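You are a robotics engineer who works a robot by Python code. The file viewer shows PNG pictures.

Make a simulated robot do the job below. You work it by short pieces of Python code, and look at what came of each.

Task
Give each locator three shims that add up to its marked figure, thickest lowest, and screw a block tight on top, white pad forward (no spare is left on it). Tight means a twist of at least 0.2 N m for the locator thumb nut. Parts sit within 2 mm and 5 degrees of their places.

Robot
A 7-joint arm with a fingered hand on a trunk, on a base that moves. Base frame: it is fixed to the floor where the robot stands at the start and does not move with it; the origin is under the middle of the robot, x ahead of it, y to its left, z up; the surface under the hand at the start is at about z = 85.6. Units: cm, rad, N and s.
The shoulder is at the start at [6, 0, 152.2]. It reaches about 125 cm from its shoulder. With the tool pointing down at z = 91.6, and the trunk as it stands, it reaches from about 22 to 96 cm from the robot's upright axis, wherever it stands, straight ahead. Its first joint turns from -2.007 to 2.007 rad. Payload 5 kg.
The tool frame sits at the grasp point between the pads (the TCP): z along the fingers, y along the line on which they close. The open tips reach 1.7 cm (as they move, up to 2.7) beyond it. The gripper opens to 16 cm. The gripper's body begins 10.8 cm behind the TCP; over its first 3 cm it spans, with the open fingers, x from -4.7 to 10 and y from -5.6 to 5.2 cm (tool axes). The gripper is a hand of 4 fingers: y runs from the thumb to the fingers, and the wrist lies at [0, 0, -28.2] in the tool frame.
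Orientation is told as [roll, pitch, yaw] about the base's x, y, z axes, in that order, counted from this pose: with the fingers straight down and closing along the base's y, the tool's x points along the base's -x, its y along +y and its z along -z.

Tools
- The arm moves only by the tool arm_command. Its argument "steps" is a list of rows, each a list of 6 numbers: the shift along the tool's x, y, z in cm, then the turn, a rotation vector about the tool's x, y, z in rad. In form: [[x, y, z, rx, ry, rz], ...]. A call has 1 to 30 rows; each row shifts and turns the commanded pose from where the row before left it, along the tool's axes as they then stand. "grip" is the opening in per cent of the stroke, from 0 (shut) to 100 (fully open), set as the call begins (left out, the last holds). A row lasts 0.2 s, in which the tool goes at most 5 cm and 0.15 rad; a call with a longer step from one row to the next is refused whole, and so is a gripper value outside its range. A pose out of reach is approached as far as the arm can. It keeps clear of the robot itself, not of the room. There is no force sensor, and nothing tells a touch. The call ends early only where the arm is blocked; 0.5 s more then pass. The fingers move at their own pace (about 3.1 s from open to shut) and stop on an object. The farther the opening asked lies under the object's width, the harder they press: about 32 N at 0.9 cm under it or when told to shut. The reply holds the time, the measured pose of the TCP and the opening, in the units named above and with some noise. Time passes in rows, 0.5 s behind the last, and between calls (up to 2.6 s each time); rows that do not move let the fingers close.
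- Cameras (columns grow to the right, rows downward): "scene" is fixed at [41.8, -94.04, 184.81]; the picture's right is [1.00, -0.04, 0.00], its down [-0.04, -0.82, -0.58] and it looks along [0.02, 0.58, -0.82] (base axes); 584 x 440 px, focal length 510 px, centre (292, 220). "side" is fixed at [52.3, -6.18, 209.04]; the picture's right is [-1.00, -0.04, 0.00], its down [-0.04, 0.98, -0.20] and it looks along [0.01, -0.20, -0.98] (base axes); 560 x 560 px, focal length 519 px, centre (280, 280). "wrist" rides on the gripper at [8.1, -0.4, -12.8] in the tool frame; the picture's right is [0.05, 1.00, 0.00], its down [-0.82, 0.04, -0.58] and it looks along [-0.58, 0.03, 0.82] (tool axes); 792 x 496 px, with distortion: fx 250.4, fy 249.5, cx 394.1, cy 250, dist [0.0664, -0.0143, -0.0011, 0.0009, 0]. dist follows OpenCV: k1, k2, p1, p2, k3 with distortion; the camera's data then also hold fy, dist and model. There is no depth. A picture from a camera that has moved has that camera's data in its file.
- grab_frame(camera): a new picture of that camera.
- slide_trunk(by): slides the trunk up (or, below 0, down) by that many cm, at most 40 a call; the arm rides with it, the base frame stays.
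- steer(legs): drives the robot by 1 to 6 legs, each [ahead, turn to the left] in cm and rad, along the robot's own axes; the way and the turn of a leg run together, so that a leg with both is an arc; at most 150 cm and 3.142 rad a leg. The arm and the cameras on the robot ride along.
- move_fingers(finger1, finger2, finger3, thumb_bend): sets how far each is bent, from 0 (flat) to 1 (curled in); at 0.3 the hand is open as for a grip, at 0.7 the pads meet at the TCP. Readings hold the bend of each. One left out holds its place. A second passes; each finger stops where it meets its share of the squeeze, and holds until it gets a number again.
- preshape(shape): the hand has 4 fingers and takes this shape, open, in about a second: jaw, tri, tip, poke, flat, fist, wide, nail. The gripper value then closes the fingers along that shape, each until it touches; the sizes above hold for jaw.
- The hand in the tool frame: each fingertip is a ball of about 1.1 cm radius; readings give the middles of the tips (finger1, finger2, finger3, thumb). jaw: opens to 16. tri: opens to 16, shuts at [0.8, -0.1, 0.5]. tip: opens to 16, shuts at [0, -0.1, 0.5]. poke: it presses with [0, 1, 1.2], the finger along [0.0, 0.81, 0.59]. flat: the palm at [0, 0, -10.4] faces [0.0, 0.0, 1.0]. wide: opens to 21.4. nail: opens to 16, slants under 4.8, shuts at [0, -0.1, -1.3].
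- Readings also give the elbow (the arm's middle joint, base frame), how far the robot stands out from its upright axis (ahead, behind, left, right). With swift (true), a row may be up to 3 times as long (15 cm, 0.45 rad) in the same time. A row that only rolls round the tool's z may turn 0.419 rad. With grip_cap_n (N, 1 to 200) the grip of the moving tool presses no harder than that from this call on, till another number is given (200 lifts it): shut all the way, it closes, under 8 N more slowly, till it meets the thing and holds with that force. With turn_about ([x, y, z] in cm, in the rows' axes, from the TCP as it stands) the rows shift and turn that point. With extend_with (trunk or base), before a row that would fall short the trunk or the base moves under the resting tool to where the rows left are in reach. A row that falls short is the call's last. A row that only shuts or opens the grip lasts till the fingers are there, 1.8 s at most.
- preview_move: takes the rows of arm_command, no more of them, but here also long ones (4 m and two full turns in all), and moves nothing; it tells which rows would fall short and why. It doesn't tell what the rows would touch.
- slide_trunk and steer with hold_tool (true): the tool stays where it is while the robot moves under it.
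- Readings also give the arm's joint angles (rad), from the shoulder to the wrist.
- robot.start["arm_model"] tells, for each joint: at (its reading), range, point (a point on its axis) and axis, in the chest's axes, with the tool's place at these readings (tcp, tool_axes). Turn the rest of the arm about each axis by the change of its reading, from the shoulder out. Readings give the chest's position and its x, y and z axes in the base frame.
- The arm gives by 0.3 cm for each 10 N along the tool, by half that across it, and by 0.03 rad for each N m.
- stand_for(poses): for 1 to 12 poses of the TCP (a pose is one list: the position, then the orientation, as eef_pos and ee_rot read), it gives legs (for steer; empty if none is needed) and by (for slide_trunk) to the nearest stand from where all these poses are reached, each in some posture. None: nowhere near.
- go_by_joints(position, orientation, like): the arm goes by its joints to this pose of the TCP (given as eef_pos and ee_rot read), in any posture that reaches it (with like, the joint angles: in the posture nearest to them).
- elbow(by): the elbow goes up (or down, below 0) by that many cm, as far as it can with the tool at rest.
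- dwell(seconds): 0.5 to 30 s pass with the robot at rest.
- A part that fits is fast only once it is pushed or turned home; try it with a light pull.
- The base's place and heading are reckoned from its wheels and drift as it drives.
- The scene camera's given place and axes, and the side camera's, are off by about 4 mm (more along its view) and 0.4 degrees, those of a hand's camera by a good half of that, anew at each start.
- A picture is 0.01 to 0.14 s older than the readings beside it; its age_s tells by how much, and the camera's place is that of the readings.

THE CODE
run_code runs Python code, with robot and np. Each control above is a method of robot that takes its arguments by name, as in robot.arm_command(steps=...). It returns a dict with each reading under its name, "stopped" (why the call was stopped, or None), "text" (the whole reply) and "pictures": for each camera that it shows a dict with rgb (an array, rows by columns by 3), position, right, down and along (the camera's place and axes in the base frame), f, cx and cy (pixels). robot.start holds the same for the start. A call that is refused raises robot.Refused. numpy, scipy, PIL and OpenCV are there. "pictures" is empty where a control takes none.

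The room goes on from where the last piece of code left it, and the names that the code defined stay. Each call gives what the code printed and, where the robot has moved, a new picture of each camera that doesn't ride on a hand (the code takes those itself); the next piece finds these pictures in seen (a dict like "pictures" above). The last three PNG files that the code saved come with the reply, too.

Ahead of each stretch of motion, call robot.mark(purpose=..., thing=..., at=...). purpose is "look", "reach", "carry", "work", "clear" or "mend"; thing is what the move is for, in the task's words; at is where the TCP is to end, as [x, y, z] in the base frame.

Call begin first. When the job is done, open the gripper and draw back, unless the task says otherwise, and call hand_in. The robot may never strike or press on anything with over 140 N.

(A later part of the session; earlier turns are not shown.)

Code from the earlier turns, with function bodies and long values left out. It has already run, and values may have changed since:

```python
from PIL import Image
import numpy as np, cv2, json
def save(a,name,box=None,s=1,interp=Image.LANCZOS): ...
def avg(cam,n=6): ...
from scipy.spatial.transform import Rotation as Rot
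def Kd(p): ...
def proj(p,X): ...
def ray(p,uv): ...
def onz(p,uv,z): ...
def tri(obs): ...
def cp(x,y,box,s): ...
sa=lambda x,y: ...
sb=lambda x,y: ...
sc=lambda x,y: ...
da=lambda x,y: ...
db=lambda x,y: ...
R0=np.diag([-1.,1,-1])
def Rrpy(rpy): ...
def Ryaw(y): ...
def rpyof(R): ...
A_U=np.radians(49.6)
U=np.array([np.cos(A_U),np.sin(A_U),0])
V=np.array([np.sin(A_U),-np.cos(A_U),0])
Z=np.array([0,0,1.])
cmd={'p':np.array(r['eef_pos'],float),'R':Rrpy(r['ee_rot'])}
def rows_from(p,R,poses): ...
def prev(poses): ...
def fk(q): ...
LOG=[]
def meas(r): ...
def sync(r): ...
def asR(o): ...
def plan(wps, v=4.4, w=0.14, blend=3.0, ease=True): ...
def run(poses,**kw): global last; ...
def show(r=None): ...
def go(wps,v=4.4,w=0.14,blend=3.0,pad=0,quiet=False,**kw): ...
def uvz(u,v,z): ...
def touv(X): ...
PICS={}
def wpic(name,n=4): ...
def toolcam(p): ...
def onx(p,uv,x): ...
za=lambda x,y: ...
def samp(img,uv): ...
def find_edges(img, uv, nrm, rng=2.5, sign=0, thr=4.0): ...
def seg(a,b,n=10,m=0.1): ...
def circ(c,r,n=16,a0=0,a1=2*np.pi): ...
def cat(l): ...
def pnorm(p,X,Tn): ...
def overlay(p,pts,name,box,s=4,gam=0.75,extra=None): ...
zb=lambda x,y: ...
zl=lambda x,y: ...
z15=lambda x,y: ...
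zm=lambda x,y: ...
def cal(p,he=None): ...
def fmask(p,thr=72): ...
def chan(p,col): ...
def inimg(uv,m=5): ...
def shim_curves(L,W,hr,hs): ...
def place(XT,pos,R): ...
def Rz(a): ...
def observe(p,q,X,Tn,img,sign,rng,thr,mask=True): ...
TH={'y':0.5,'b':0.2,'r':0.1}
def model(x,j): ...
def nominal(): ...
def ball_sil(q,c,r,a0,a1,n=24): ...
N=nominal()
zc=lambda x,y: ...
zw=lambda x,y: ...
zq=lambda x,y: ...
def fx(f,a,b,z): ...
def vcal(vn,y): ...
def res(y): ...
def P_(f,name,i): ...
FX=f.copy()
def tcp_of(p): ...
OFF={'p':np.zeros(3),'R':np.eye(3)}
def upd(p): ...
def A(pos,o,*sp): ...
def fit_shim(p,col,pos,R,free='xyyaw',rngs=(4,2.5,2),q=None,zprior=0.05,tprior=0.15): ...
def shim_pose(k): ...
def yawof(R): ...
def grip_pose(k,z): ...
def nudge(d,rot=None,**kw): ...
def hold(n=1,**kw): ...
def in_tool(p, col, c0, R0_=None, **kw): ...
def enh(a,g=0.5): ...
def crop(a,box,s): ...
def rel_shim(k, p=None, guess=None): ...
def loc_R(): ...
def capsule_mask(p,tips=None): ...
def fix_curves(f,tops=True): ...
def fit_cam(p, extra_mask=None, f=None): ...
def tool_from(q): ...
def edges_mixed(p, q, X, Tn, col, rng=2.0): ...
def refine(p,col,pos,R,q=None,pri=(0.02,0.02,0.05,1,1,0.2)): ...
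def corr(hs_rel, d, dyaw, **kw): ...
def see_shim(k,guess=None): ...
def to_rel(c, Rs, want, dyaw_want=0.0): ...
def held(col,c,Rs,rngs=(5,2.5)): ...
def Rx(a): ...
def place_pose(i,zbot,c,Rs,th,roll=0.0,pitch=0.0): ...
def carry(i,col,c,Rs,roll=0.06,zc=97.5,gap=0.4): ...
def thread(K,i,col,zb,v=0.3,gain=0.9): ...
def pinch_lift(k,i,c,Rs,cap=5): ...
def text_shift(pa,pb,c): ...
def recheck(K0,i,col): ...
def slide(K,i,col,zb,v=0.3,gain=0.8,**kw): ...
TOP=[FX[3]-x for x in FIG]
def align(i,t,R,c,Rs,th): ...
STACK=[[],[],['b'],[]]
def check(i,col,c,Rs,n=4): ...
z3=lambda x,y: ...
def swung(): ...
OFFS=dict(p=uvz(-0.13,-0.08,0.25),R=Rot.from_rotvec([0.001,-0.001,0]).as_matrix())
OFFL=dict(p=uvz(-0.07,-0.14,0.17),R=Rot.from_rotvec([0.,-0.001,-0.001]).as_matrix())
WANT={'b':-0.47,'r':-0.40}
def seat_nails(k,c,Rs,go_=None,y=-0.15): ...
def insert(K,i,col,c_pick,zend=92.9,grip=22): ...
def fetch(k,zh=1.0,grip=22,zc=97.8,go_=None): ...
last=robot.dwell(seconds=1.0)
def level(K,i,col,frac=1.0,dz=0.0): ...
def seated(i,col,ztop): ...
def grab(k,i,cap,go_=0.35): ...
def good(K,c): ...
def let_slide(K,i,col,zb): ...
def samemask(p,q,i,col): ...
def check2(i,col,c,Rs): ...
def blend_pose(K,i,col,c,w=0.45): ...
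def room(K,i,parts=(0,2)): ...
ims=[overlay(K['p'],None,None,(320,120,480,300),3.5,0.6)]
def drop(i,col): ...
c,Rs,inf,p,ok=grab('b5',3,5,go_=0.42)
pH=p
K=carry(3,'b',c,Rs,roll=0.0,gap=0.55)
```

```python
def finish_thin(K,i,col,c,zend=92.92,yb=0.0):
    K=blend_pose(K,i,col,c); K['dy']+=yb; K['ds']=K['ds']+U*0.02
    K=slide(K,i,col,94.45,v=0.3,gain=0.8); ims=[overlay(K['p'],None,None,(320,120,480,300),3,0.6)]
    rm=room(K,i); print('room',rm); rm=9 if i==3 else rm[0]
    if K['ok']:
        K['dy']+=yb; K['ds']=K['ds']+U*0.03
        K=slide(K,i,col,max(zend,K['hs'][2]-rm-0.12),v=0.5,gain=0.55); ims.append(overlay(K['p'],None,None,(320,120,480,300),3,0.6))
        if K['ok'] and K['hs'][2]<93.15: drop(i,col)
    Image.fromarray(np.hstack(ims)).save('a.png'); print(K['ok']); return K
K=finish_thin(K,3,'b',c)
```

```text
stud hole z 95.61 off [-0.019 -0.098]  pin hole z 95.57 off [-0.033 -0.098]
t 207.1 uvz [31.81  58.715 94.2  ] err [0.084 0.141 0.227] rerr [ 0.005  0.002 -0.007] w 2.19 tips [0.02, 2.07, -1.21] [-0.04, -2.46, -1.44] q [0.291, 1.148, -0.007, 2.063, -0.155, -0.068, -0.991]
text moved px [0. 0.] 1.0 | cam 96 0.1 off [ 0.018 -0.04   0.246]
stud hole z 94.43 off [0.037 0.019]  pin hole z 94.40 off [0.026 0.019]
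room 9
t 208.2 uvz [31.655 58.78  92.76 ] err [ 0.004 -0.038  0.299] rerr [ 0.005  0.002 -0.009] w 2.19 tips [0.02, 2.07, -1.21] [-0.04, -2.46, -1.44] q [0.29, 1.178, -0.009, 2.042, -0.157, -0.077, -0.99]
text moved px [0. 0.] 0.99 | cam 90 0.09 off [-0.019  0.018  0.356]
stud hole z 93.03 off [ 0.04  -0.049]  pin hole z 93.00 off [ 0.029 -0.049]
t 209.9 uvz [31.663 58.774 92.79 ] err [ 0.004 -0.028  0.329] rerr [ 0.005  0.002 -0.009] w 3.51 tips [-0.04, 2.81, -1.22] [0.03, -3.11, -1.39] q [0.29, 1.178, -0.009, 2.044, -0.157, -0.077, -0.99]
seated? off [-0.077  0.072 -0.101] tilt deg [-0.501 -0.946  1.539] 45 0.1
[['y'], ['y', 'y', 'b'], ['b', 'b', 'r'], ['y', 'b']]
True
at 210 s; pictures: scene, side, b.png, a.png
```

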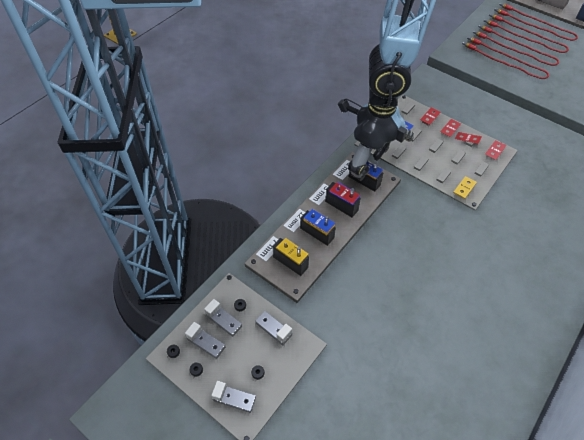

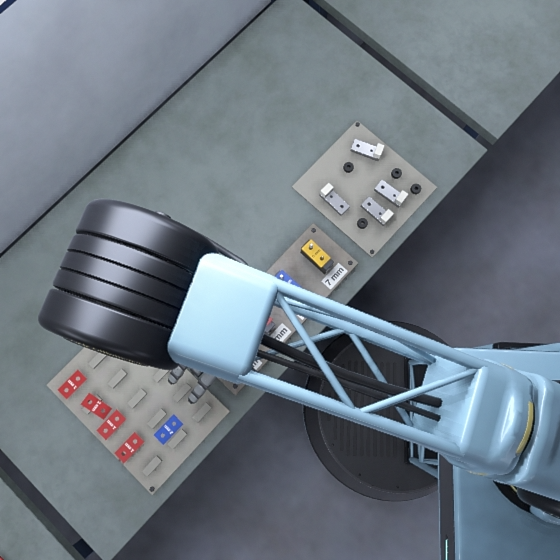

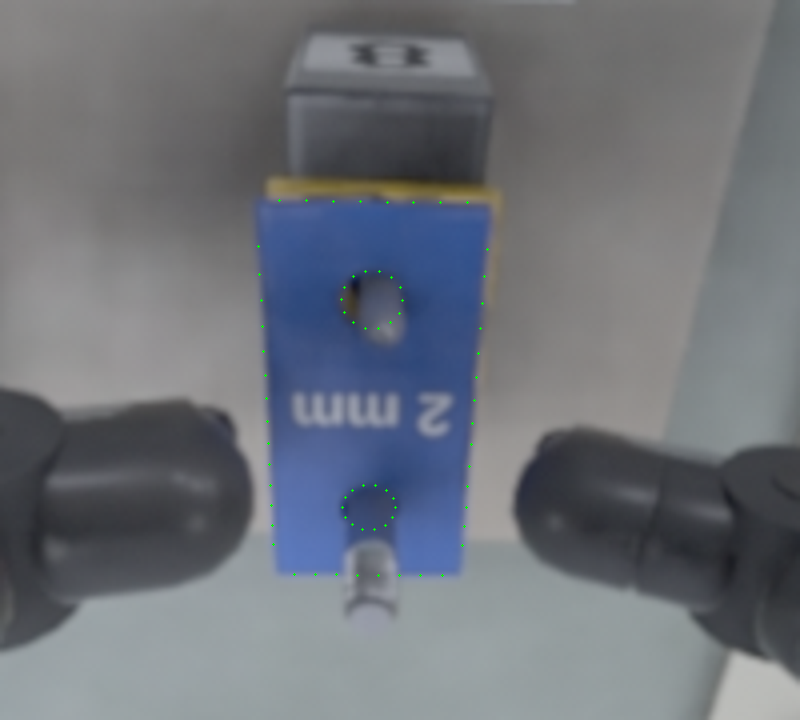

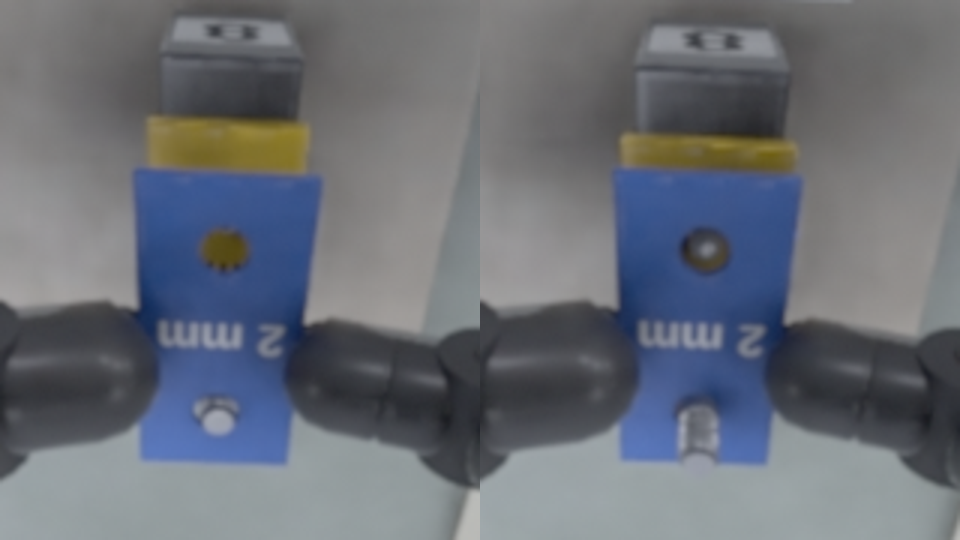

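```python
WANT['r']=-0.42
c,Rs,inf,p,ok=grab('r2',3,5,go_=0.42); pH=p; PICS['R2']=p
assert inf['n']>=45 and -0.6<c[2]<-0.1 and inf['res']<0.2
K=carry(3,'r',c,Rs,roll=0.0,gap=0.45); print(text_shift(pH,K['p'],c),good(K,c))
assert good(K,c)
K=finish_thin(K,3,'r',c,zend=92.85)
```

```text
t 214.3 uvz [63.151 59.498 87.56 ] err [-0.063  0.16   0.251] rerr [-0.001  0.005 -0.001] w 3.53 tips [-0.04, 2.81, -1.22] [0.03, -3.11, -1.39] q [0.047, 1.386, 0.257, 1.468, -0.721, 0.391, -1.744]
r2 in tool [ 0.616 -0.143  0.919] [-0.001 -0.002  0.001] 72 0.13
t 215.4 uvz [63.004 59.572 86.21 ] err [0.03  0.145 0.29 ] rerr [-0.001  0.005  0.   ] w 3.53 tips [-0.04, 2.81, -1.22] [0.03, -3.11, -1.39] q [0.047, 1.408, 0.253, 1.447, -0.724, 0.386, -1.747]
r2 in tool [ 0.384 -0.005 -0.235] [-0.003 -0.013 -0.001] 72 0.11
t 216.0 uvz [62.744 59.622 86.1  ] err [ 0.011 -0.179  0.364] rerr [-0.001  0.005  0.   ] w 3.53 tips [-0.04, 2.81, -1.22] [0.03, -3.11, -1.39] q [0.045, 1.412, 0.251, 1.447, -0.726, 0.382, -1.745]
r2 in tool [ 0.349 -0.072 -0.479] [-0.001 -0.017 -0.002] 72 0.11
t 217.7 uvz [62.952 59.511 86.11 ] err [0.061 0.051 0.374] rerr [0.001 0.005 0.   ] w 1.97 tips [-0.03, 1.91, -1.24] [-0.1, -2.37, -1.39] q [0.047, 1.41, 0.253, 1.449, -0.724, 0.384, -1.745]
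t 219.2 uvz [62.969 59.562 88.3  ] err [0.111 0.031 0.164] rerr [ 0.    -0.002  0.001] w 0.21 tips [0.01, 0.97, -1.31] [-0.02, -1.52, -1.47] q [0.051, 1.367, 0.255, 1.491, -0.724, 0.38, -1.74]
[0.01, 0.74, 0.02, 0.6]
held [ 0.349 -0.139 -0.48 ] [-0.001 -0.017 -0.018] 2 0.0
Traceback (most recent call last):
  File "code88", line 4, in <module>
    assert inf['n']>=45 and -0.6<c[2]<-0.1 and inf['res']<0.2
           ^^^^^^^^^^^^^^^^^^^^^^^^^^^^^^^^^^^^^^^^^^^^^^^^^^
AssertionError
at 219 s; pictures: scene, side
```

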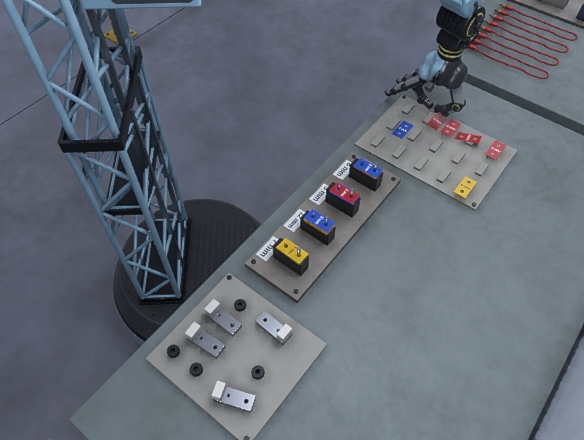

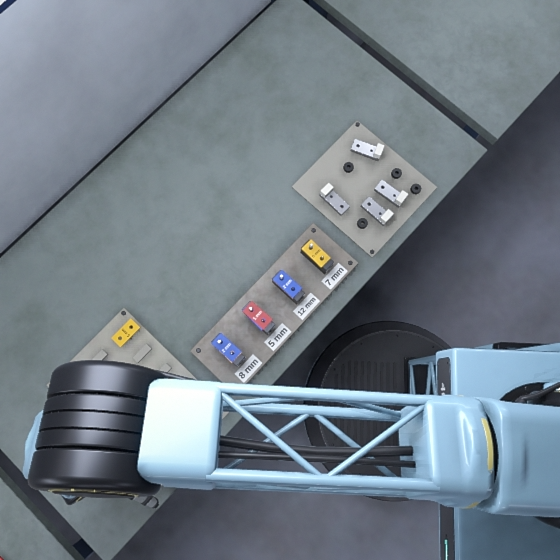

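```python
p=wpic('cur',6); overlay(p,None,'a.png',(130,110,550,380),2.8,0.7); S=avg('scene',6); save(S['rgb'],'b.png',(395,90,515,170),9); print(LOG[-2]['bend'],LOG[-2]['fingertips'])
```

```text
[0.14, 0.71, 0.14, 0.54] [[3.04, 10.99, -0.33], [-0.03, 1.91, -1.24], [-3.04, 11.01, -0.41], [-0.1, -2.37, -1.39]]
at 219 s; pictures: a.png, b.png
```

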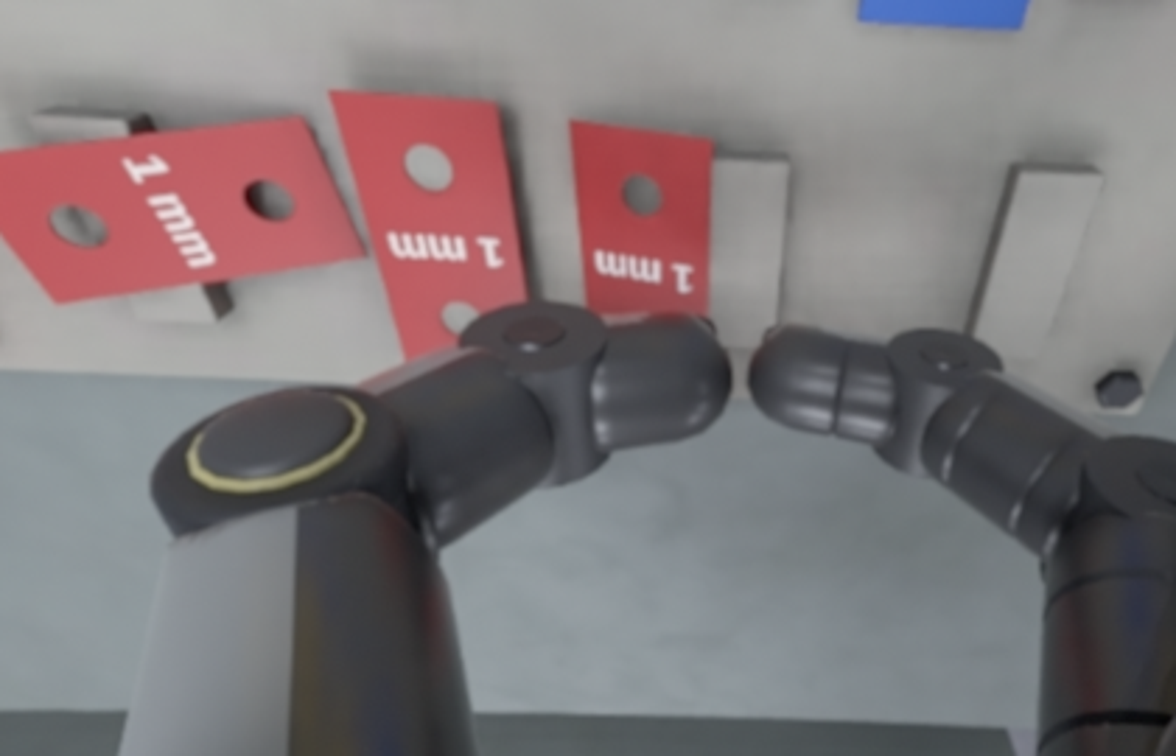

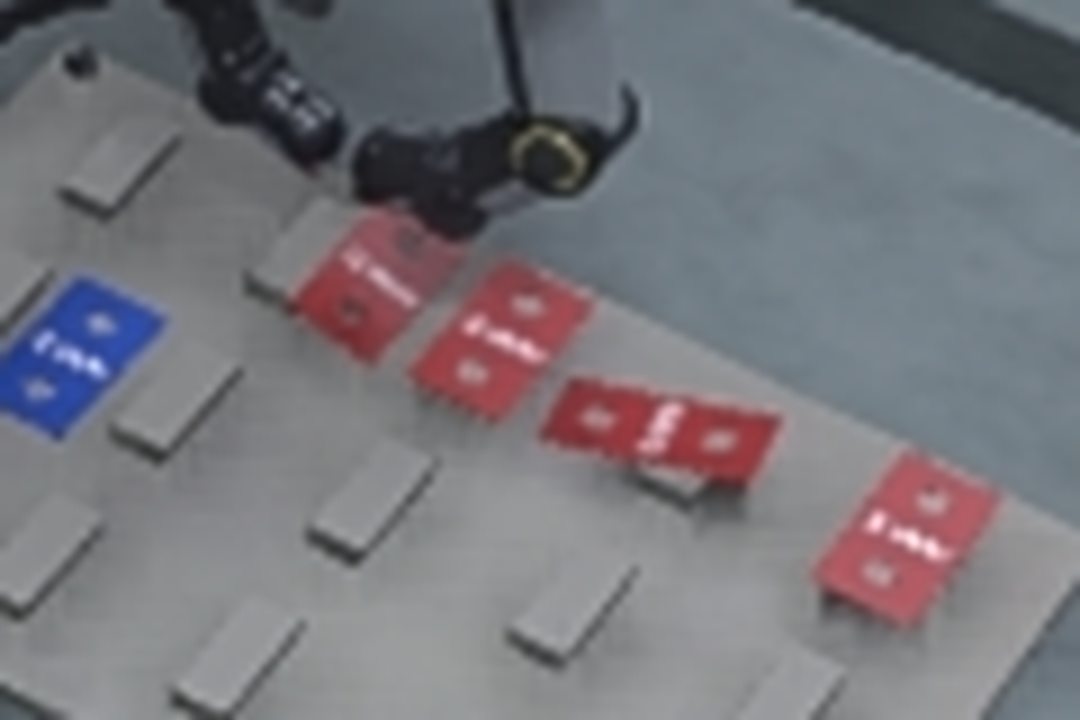

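```python
capsule_mask(p); q=cal(p); z28=lambda x,y:cp(x,y,(130,110),2.8)
ha=onz(q,[z28(269,200)],86.0)[0]; hb=onz(q,[z28(78,226)],86.75)[0]; ax=(hb-ha); print(np.linalg.norm(ax)); ax/=np.linalg.norm(ax)
ey=np.cross(Z,ax); ey/=np.linalg.norm(ey); R4=np.c_[ax,ey,np.cross(ax,ey)]
c4,R4,inf=fit_shim(p,'r',(ha+hb)/2,R4,free='all',zprior=1,tprior=0.5,rngs=(3,2)); c4,R4,inf=refine(p,'r',c4,R4,q=q)
print('r4',touv(c4),'axis',touv(R4[:,0]),'normal',touv(R4[:,2]),inf['n'],inf['res'],'ends',touv(c4+R4[:,0]*3.2),touv(c4-R4[:,0]*3.2))
c3,R3,i3=fit_shim(p,'r',*shim_pose('r3'),free='all',zprior=1,tprior=0.5); c3,R3,i3=refine(p,'r',c3,R3,q=q); print('r3',touv(c3),touv(R3[:,2]),yawof(R3)-A_U,i3['n'])
print('rest4',touv(onz(q,[z28(30,114),z28(128,118),z28(215,321),z28(135,319)],86.36)))
print('r2 corners',touv(onz(q,[z28(570,121)],85.7)),touv(onz(q,[z28(713,142)],86.45)))
overlay(p,np.vstack([inf['uv'],i3['uv']]),'a.png',(80,120,400,280),3.7,0.7);
```

```text
3.681162781903125
r4 [61.443 71.657 86.531] axis [0.135 0.968 0.211] normal [ 0.008 -0.214  0.977] 72 0.10593721655428666 ends [61.874 74.755 87.206] [61.012 68.559 85.857]
r3 [61.951 66.233 86.476] [-0.01   0.006  1.   ] 0.0018619769594532265 55
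rest4 [[59.622 73.695 86.36 ]
 [59.572 71.887 86.36 ]
 [64.167 72.027 86.36 ]
 [64.208 73.801 86.36 ]]
r2 corners [[59.253 63.386 85.7  ]] [[59.321 60.332 86.45 ]]
at 219 s; pictures: a.png
```

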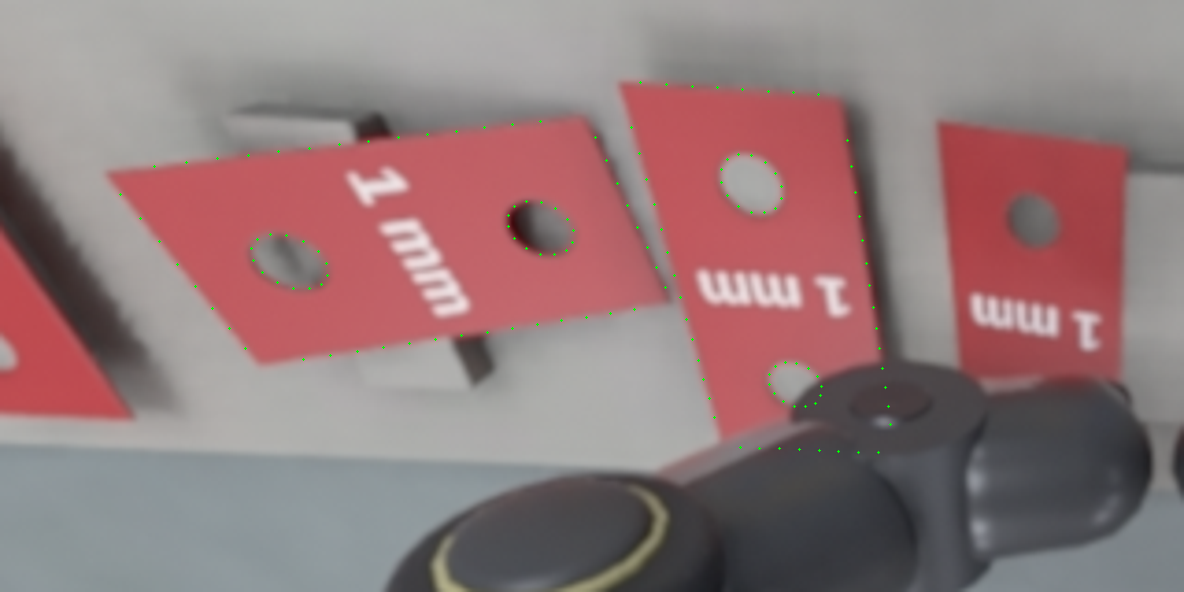

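```python
OFF.update(OFFS); OFF['p']=uvz(-0.02,-0.08,0.25)
Rt=R4@R0.T; want=np.array([1.6,-0.15,0.9]); tp=c4-Rt@want
robot.mark(purpose='reach',thing='1 mm shim',at=[*(c4+R4[:,0]*1.6).round(1)])
print(prev([A(tp,Rt)]))
go([A(uvz(62.5,65,90.3),A_U-0.6),A(tp-Rt[:,2]*1.5,Rt),A(tp,Rt,1.0)],blend=1.5,grip=22,grip_cap_n=200,pad=1)
def see_any(col,c,Rs):
    p=wpic('cur',6); capsule_mask(p)
    c,Rs,inf=fit_shim(p,col,np.array(c,float),Rs,free='all',q=cal(N),zprior=1,tprior=0.05,rngs=(7,4,2.5)); c,Rs,inf=refine(p,col,c,Rs,pri=(0.02,0.02,0.05,5,3,0.2))
    print('in tool',c,Rot.from_matrix(Rs@R0).as_rotvec(),inf['n'],round(inf['res'],2),'r',round(inf['r'],3),'bias',round(inf['bias'],2)); return c,Rs,inf,p
c,Rs,inf,p=see_any('r',want,R0)
overlay(p,inf['uv'],'a.png',(220,110,580,350),3.3);
```

```text
every row is in reach
fingertips at the last pose, as now bent (base frame): [[99.8, 11.9, 88.1], [96.1, 0.8, 88.9], [104.7, 8.7, 89.4], [94.7, -1.3, 89.2]]
t 222.5 uvz [61.924 73.162 87.84 ] err [0.125 0.012 0.347] rerr [0.006 0.001 0.002] w 3.23 tips [0.06, 2.83, -1.19] [-0.01, -3.0, -1.42] q [-0.12, 1.415, -0.108, 1.316, -0.183, 0.274, -0.716]
in tool [ 1.735 -0.087  0.937] [ 0.001 -0.008  0.001] 72 0.07 r 0.447 bias -0.11
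at 222 s; pictures: scene, side, a.png
```

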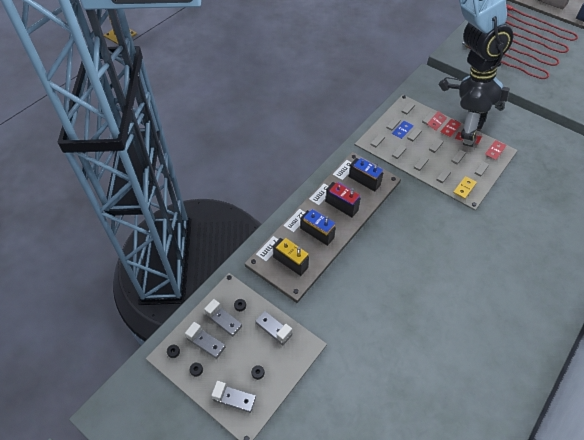

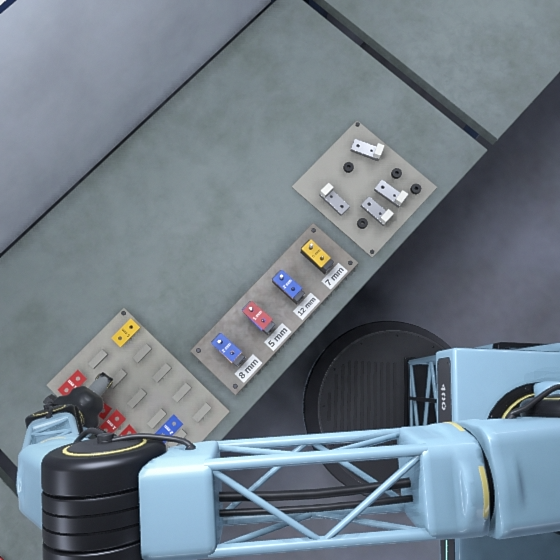

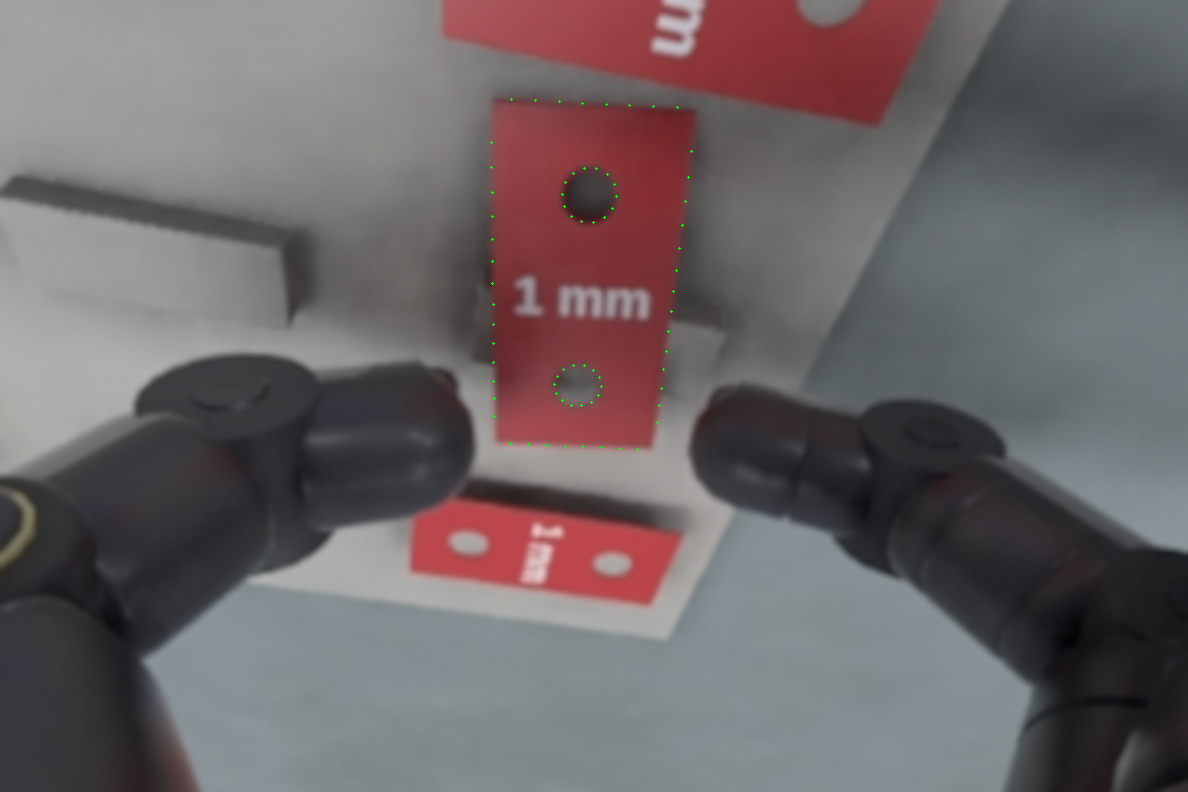

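```python
def settle_nails(col,c,Rs,gx,zt=-0.35,y=-0.14,tol=0.06):
    pp,RR=to_rel(c,Rs,[gx,y,zt-0.03]); go([(pp,RR,0.5)],pad=1)
    c,Rs,inf,p=see_any(col,[gx,y,zt],R0)
    for _ in range(2):
        if abs(c[2]-zt)<=tol and abs(c[1]-y)<0.16: break
        pp,RR=to_rel(c,Rs,[c[0],y if abs(c[1]-y)>0.1 else c[1],zt]); go([(pp,cmd['R'])],pad=1); c,Rs,inf,p=see_any(col,c,Rs)
    return c,Rs,inf,p
c,Rs,inf,p=settle_nails('r',c,Rs,1.6)
overlay(p,inf['uv'],'a.png',(220,110,580,350),3.3);
```

```text
t 223.5 uvz [62.009 73.169 86.39 ] err [0.062 0.149 0.214] rerr [ 0.007 -0.001  0.004] w 3.25 tips [0.05, 2.83, -1.19] [-0.01, -3.0, -1.42] q [-0.119, 1.442, -0.108, 1.29, -0.183, 0.274, -0.714]
in tool [ 1.519 -0.255 -0.275] [ 0.001 -0.006  0.003] 69 0.06 r 0.452 bias -0.05
t 224.0 uvz [61.993 73.196 86.35 ] err [0.125 0.23  0.243] rerr [ 0.008 -0.001  0.004] w 3.3 tips [0.05, 2.83, -1.19] [-0.01, -3.0, -1.42] q [-0.117, 1.442, -0.106, 1.29, -0.185, 0.274, -0.714]
in tool [ 1.538 -0.239 -0.331] [ 0.004 -0.005  0.002] 68 0.05 r 0.453 bias -0.04
at 224 s; pictures: scene, side, a.png
```

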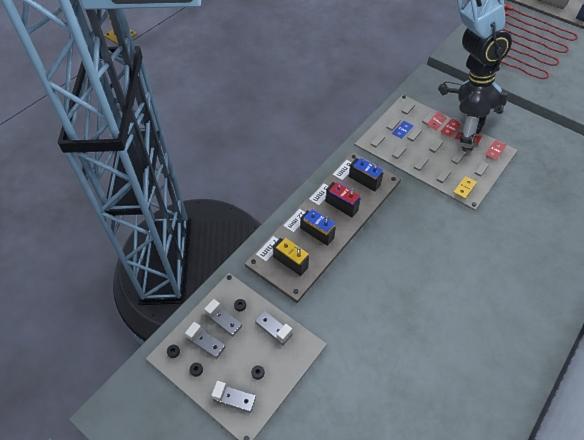

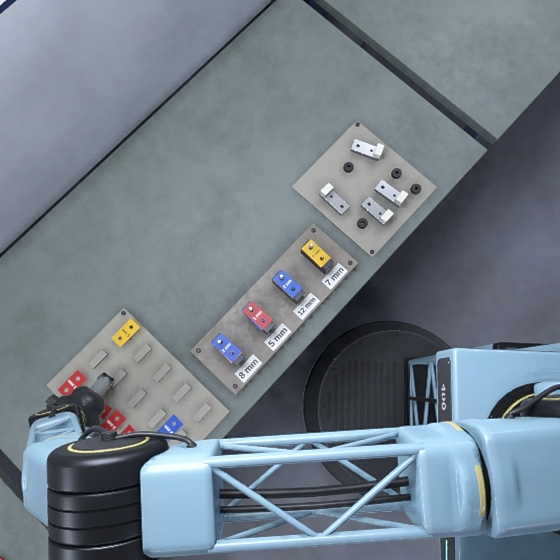

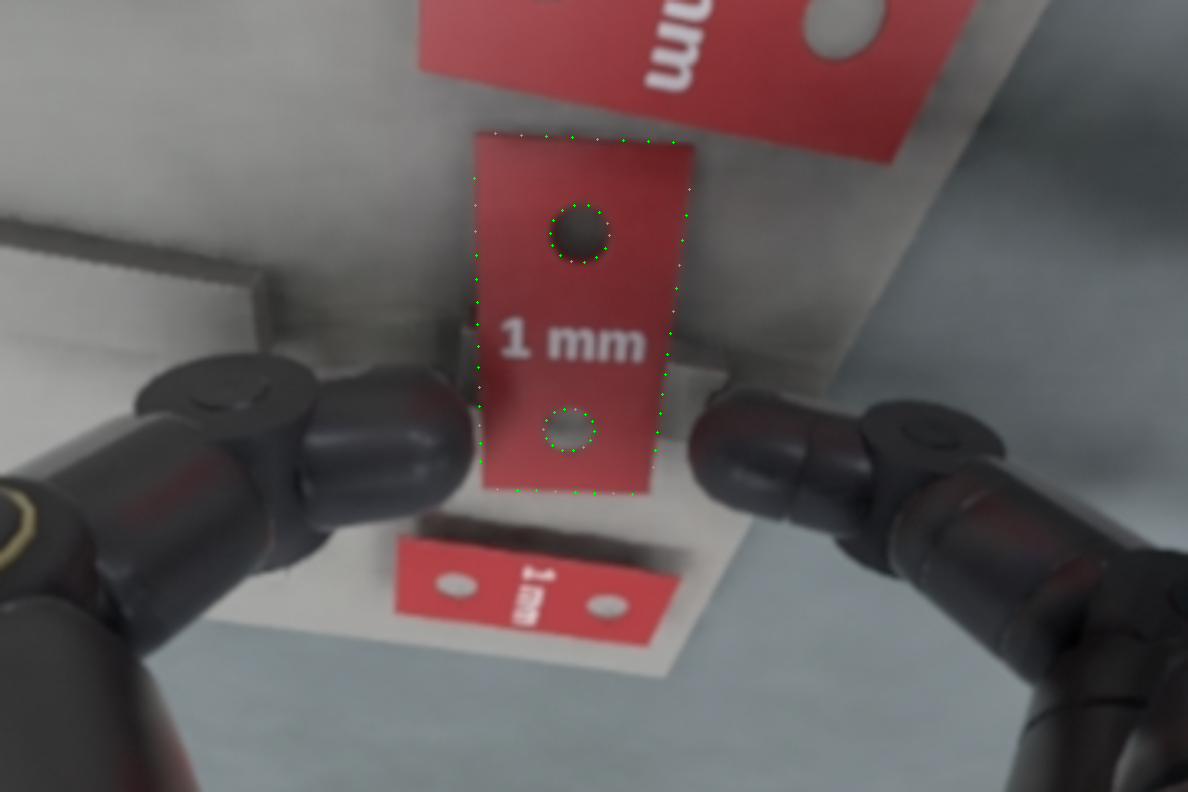

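```python
hold(2,grip=0,grip_cap_n=5)
c,Rs,inf,p=held('r',c,Rs); print(last['bend'])
overlay(p,inf['uv'],'a.png',(290,120,510,290),5,0.6);
```

```text
t 225.5 uvz [61.945 73.171 86.33 ] err [0.075 0.21  0.223] rerr [ 0.007 -0.001  0.004] w 2.06 tips [-0.03, 2.04, -1.24] [-0.03, -2.28, -1.46] q [-0.117, 1.443, -0.106, 1.29, -0.185, 0.274, -0.716]
held [ 1.618 -0.173 -0.355] [-0.005  0.015 -0.031] 61 0.06
[0.12, 0.71, 0.12, 0.55]
at 226 s; pictures: scene, side, a.png
```

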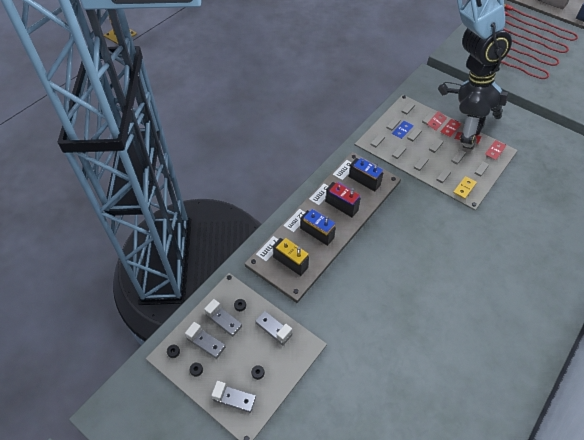

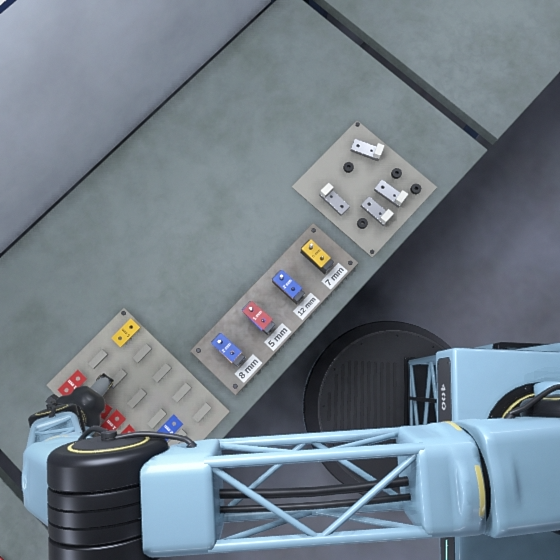

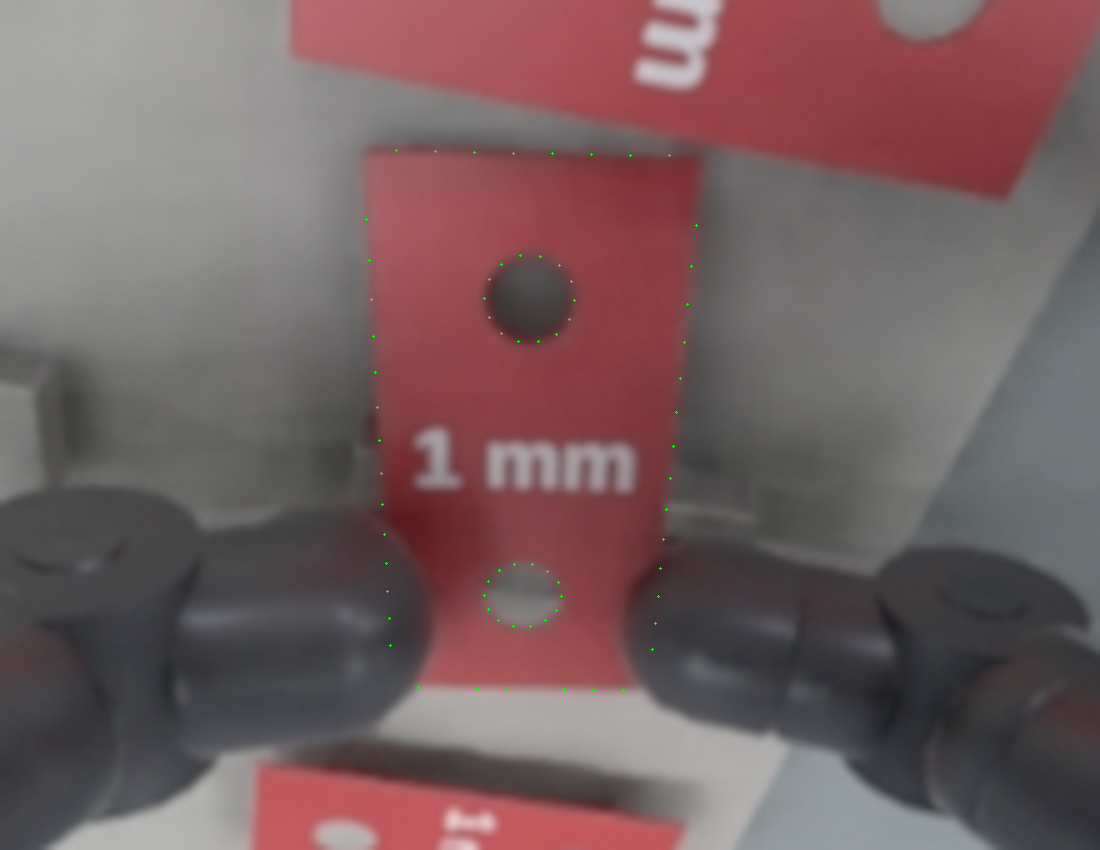

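```python
robot.mark(purpose='carry',thing='1 mm shim',at=[*fx(FX,30,0,92.8).round(1)])
c0=c.copy(); nudge(Z*2.4+V*0.2,v=0.7); c,Rs,inf,p=held('r',c,Rs); pH=p; print(last['bend'])
overlay(p,inf['uv'],'a.png',(290,120,510,290),5,0.6);
```

```text
t 226.9 uvz [61.891 73.571 88.71 ] err [0.193 0.04  0.203] rerr [ 0.007 -0.001  0.004] w 1.99 tips [-0.02, 1.88, -1.23] [-0.03, -2.28, -1.46] q [-0.113, 1.398, -0.105, 1.328, -0.188, 0.279, -0.719]
held [ 1.619 -0.197 -0.302] [-0.05   0.012 -0.031] 56 0.08
[0.16, 0.71, 0.22, 0.55]
at 227 s; pictures: scene, side, a.png
```

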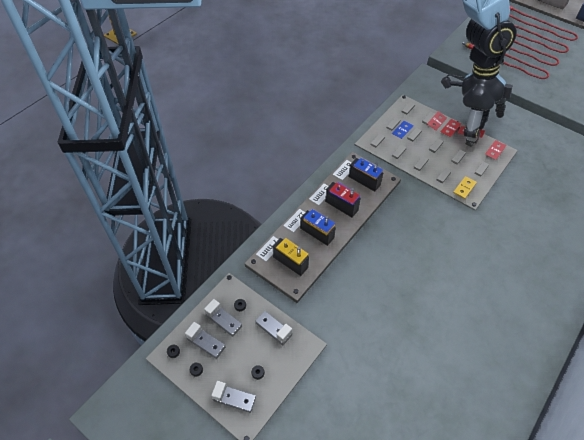

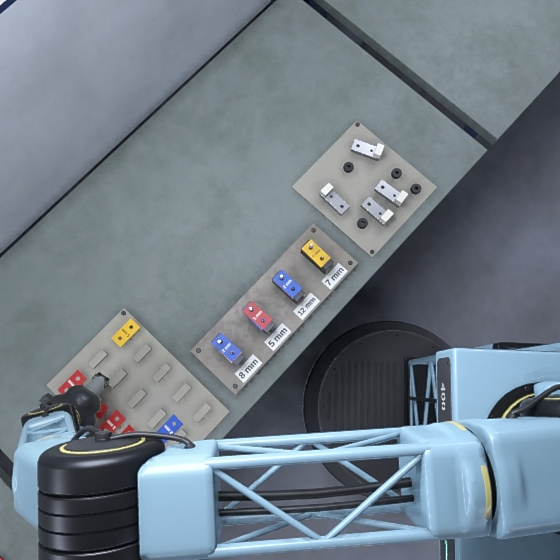

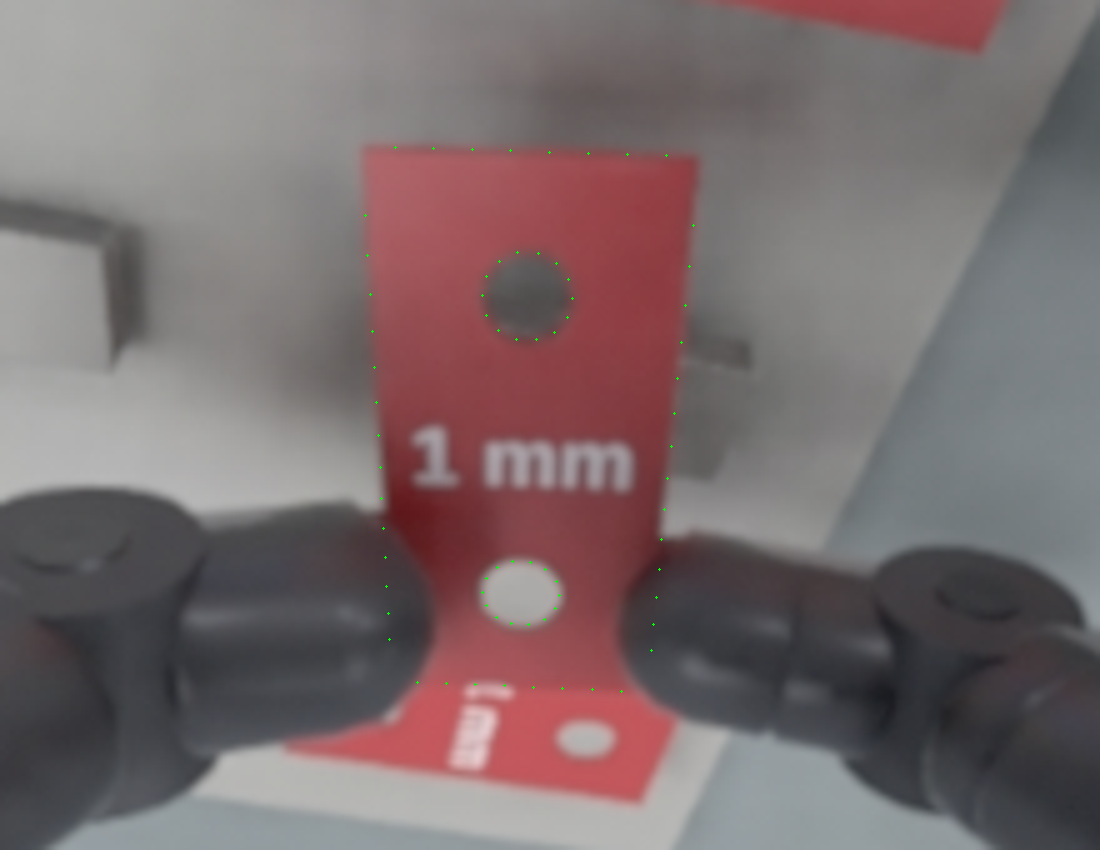

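```python
OFFL['p']=uvz(0.04,-0.04,0.18); OFF.update(OFFL); pp,Rt=place_pose(3,95.45,c,Rs,0.1,0.0)
go([A(uvz(52,69,97.2),Rt),A(np.r_[pp[:2],97.4]+U*1.0,Rt),A(pp,Rt,1.0)],v=4.0,blend=4,pad=1)
K=check(3,'r',c,Rs); print(text_shift(pH,K['p'],c),good(K,c)); assert good(K,c)
K=finish_thin(K,3,'r',c,zend=92.85)
```

```text
t 229.8 uvz [31.746 59.951 95.57 ] err [0.01  0.196 0.481] rerr [ 0.006 -0.001 -0.001] w 1.94 tips [-0.02, 1.88, -1.23] [-0.03, -2.28, -1.46] q [0.304, 1.124, -0.003, 2.054, -0.253, -0.035, -0.88]
held [ 1.579 -0.2   -0.241] [-0.021  0.002 -0.03 ] 59 0.1 | cam 96 0.09 off [ 0.069 -0.122  0.351] [ 0.003  0.002 -0.002]
stud hole z 95.58 off [-0.019  0.04 ]  pin hole z 95.60 off [-0.026  0.04 ]
(array([-0.125,  0.25 ]), 0.991767942905426) True
stud hole z 95.60 off [-0.021  0.058]  pin hole z 95.62 off [-0.028  0.058]
t 230.8 uvz [31.679 59.981 94.22 ] err [-0.045  0.157  0.285] rerr [ 0.003  0.003 -0.006] w 1.94 tips [-0.02, 1.88, -1.23] [-0.03, -2.28, -1.46] q [0.302, 1.148, -0.007, 2.039, -0.253, -0.044, -0.878]
text moved px [0. 0.] 1.0 | cam 95 0.1 off [ 0.015 -0.157  0.322]
stud hole z 94.42 off [0.034 0.047]  pin hole z 94.45 off [0.024 0.047]
room 9
t 232.0 uvz [31.784 60.089 92.78 ] err [0.063 0.157 0.416] rerr [ 0.004  0.001 -0.005] w 1.81 tips [-0.03, 1.78, -1.21] [-0.03, -2.15, -1.52] q [0.298, 1.182, -0.009, 2.012, -0.253, -0.052, -0.874]
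text moved px [-3.5 -0.5] 0.98 | cam 86 0.11 off [ 0.172 -0.039  0.261]
stud hole z 92.79 off [-0.157 -0.097]  pin hole z 92.82 off [-0.165 -0.097]
False
at 232 s; pictures: scene, side, a.png
```

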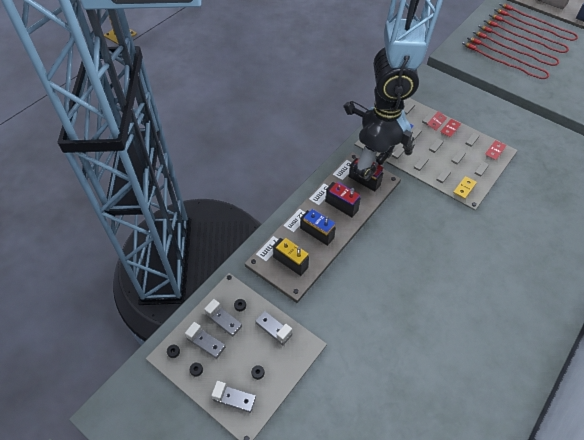

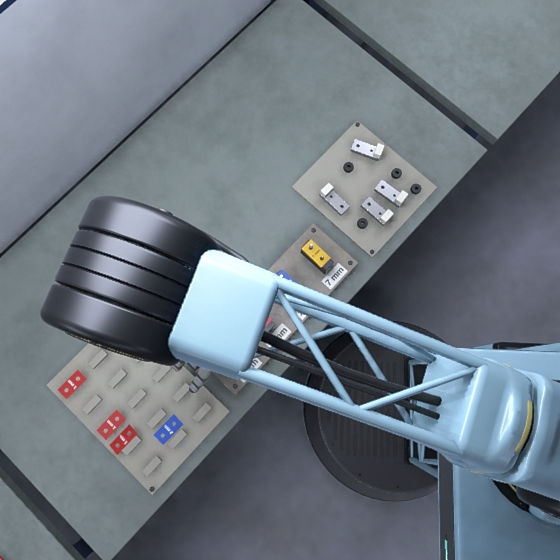

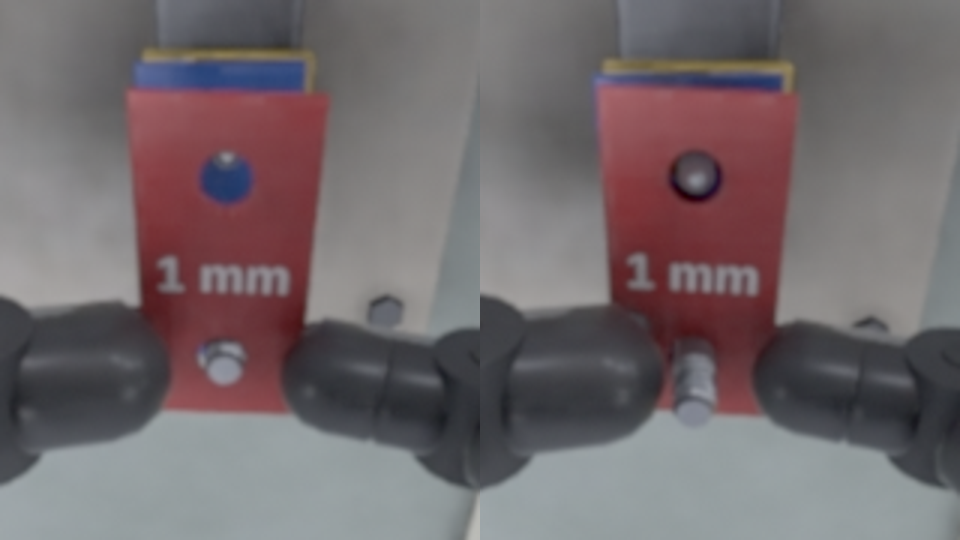

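```python
drop(3,'r')
```

```text
t 233.3 uvz [31.734 60.092 92.77 ] err [0.033 0.117 0.406] rerr [ 0.006  0.002 -0.007] w 3.51 tips [-0.02, 2.83, -1.17] [-0.06, -3.05, -1.46] q [0.298, 1.182, -0.009, 2.012, -0.253, -0.051, -0.874]
seated? off [ 0.086  0.064 -0.075] tilt deg [-0.114 -0.078 -1.569] 46 0.08
[['y'], ['y', 'y', 'b'], ['b', 'b', 'r'], ['y', 'b', 'r']]
at 233 s; pictures: scene, side, b.png
```

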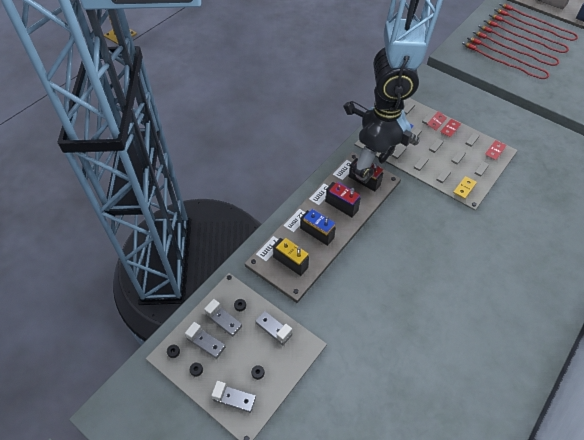

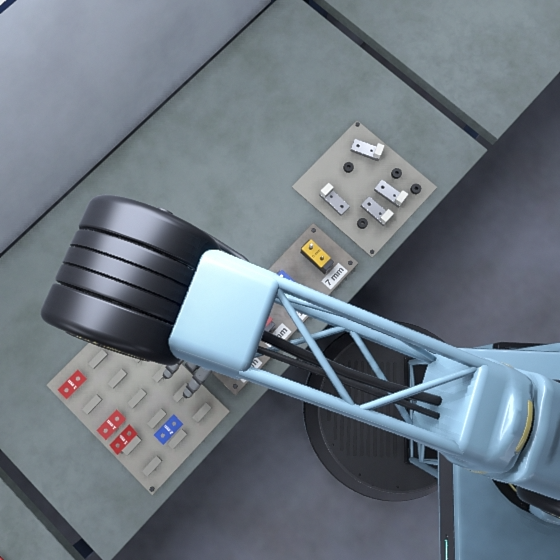

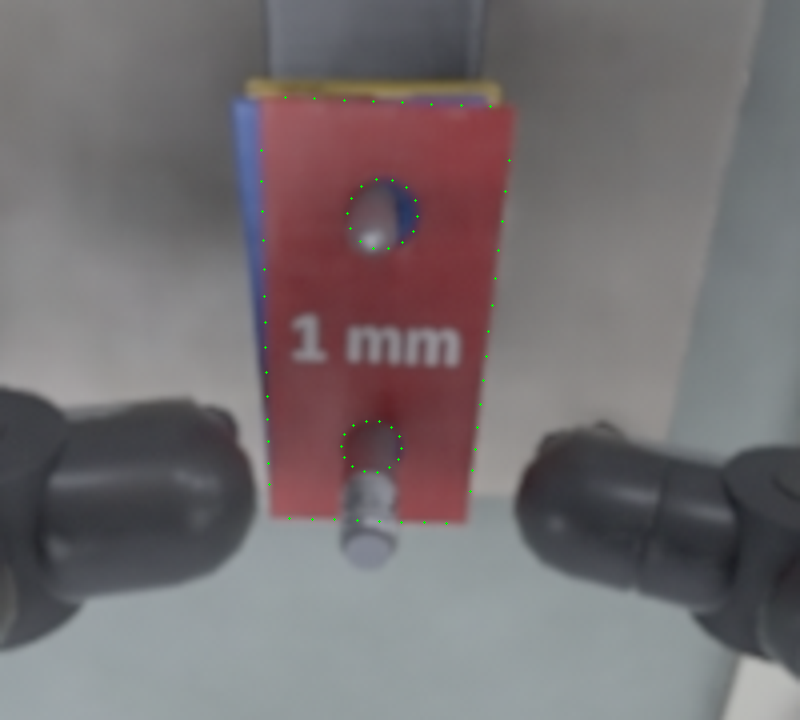

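```python
OFFS['p']=uvz(-0.02,-0.08,0.27)
def grab_thin(k,go_=0.42):
    g,yw=grip_pose(k,86.1); robot.mark(purpose='reach',thing='1 mm shim',at=[*g.round(1)])
    c,Rs,inf,p=fetch(k,go_=go_,zh=0.8); assert inf['n']>45 and abs(c[1])<0.6 and inf['res']<0.2
    c,Rs,inf,p=settle_nails('r',c,Rs,go_,zt=-0.34,y=-0.2)
    assert abs(c[2]+0.34)<0.085 and inf['n']>50
    hold(2,grip=0,grip_cap_n=5); c,Rs,inf,p=held('r',c,Rs)
    overlay(p,inf['uv'],'a.png',(260,120,540,320),4,0.6); return c,Rs,inf,p
c,Rs,inf,p=grab_thin('r3')
```

```text
t 237.8 uvz [62.471 66.367 87.22 ] err [0.156 0.013 0.231] rerr [ 0.003  0.001 -0.005] w 3.54 tips [-0.02, 2.83, -1.17] [-0.06, -3.05, -1.46] q [0.18, 1.452, 0.367, 1.326, -0.799, 0.515, -1.822]
r3 in tool [0.586 0.014 0.695] [ 0.001 -0.006 -0.012] 72 0.1
t 239.2 uvz [62.425 66.052 86.13 ] err [0.163 0.168 0.205] rerr [0.005 0.004 0.004] w 3.54 tips [-0.02, 2.83, -1.17] [-0.06, -3.05, -1.46] q [0.178, 1.468, 0.363, 1.319, -0.808, 0.506, -1.833]
in tool [ 0.364 -0.227 -0.251] [-0.004 -0.011  0.006] 69 0.07 r 0.443 bias -0.03
t 239.6 uvz [62.386 65.928 86.15 ] err [0.04  0.218 0.314] rerr [0.005 0.004 0.002] w 3.54 tips [-0.02, 2.83, -1.17] [-0.06, -3.05, -1.46] q [0.176, 1.468, 0.363, 1.319, -0.808, 0.506, -1.833]
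in tool [ 0.46  -0.274 -0.298] [ 0.011 -0.008  0.008] 67 0.08 r 0.441 bias -0.03
t 241.3 uvz [62.354 66.06  86.28 ] err [0.12  0.108 0.444] rerr [0.007 0.007 0.001] w 1.56 tips [0.01, 1.49, -1.36] [-0.03, -2.2, -1.53] q [0.18, 1.47, 0.368, 1.318, -0.806, 0.513, -1.84]
held [ 0.483  0.229 -0.207] [ 0.137 -0.006 -0.011] 54 0.11
at 242 s; pictures: scene, side, a.png
```

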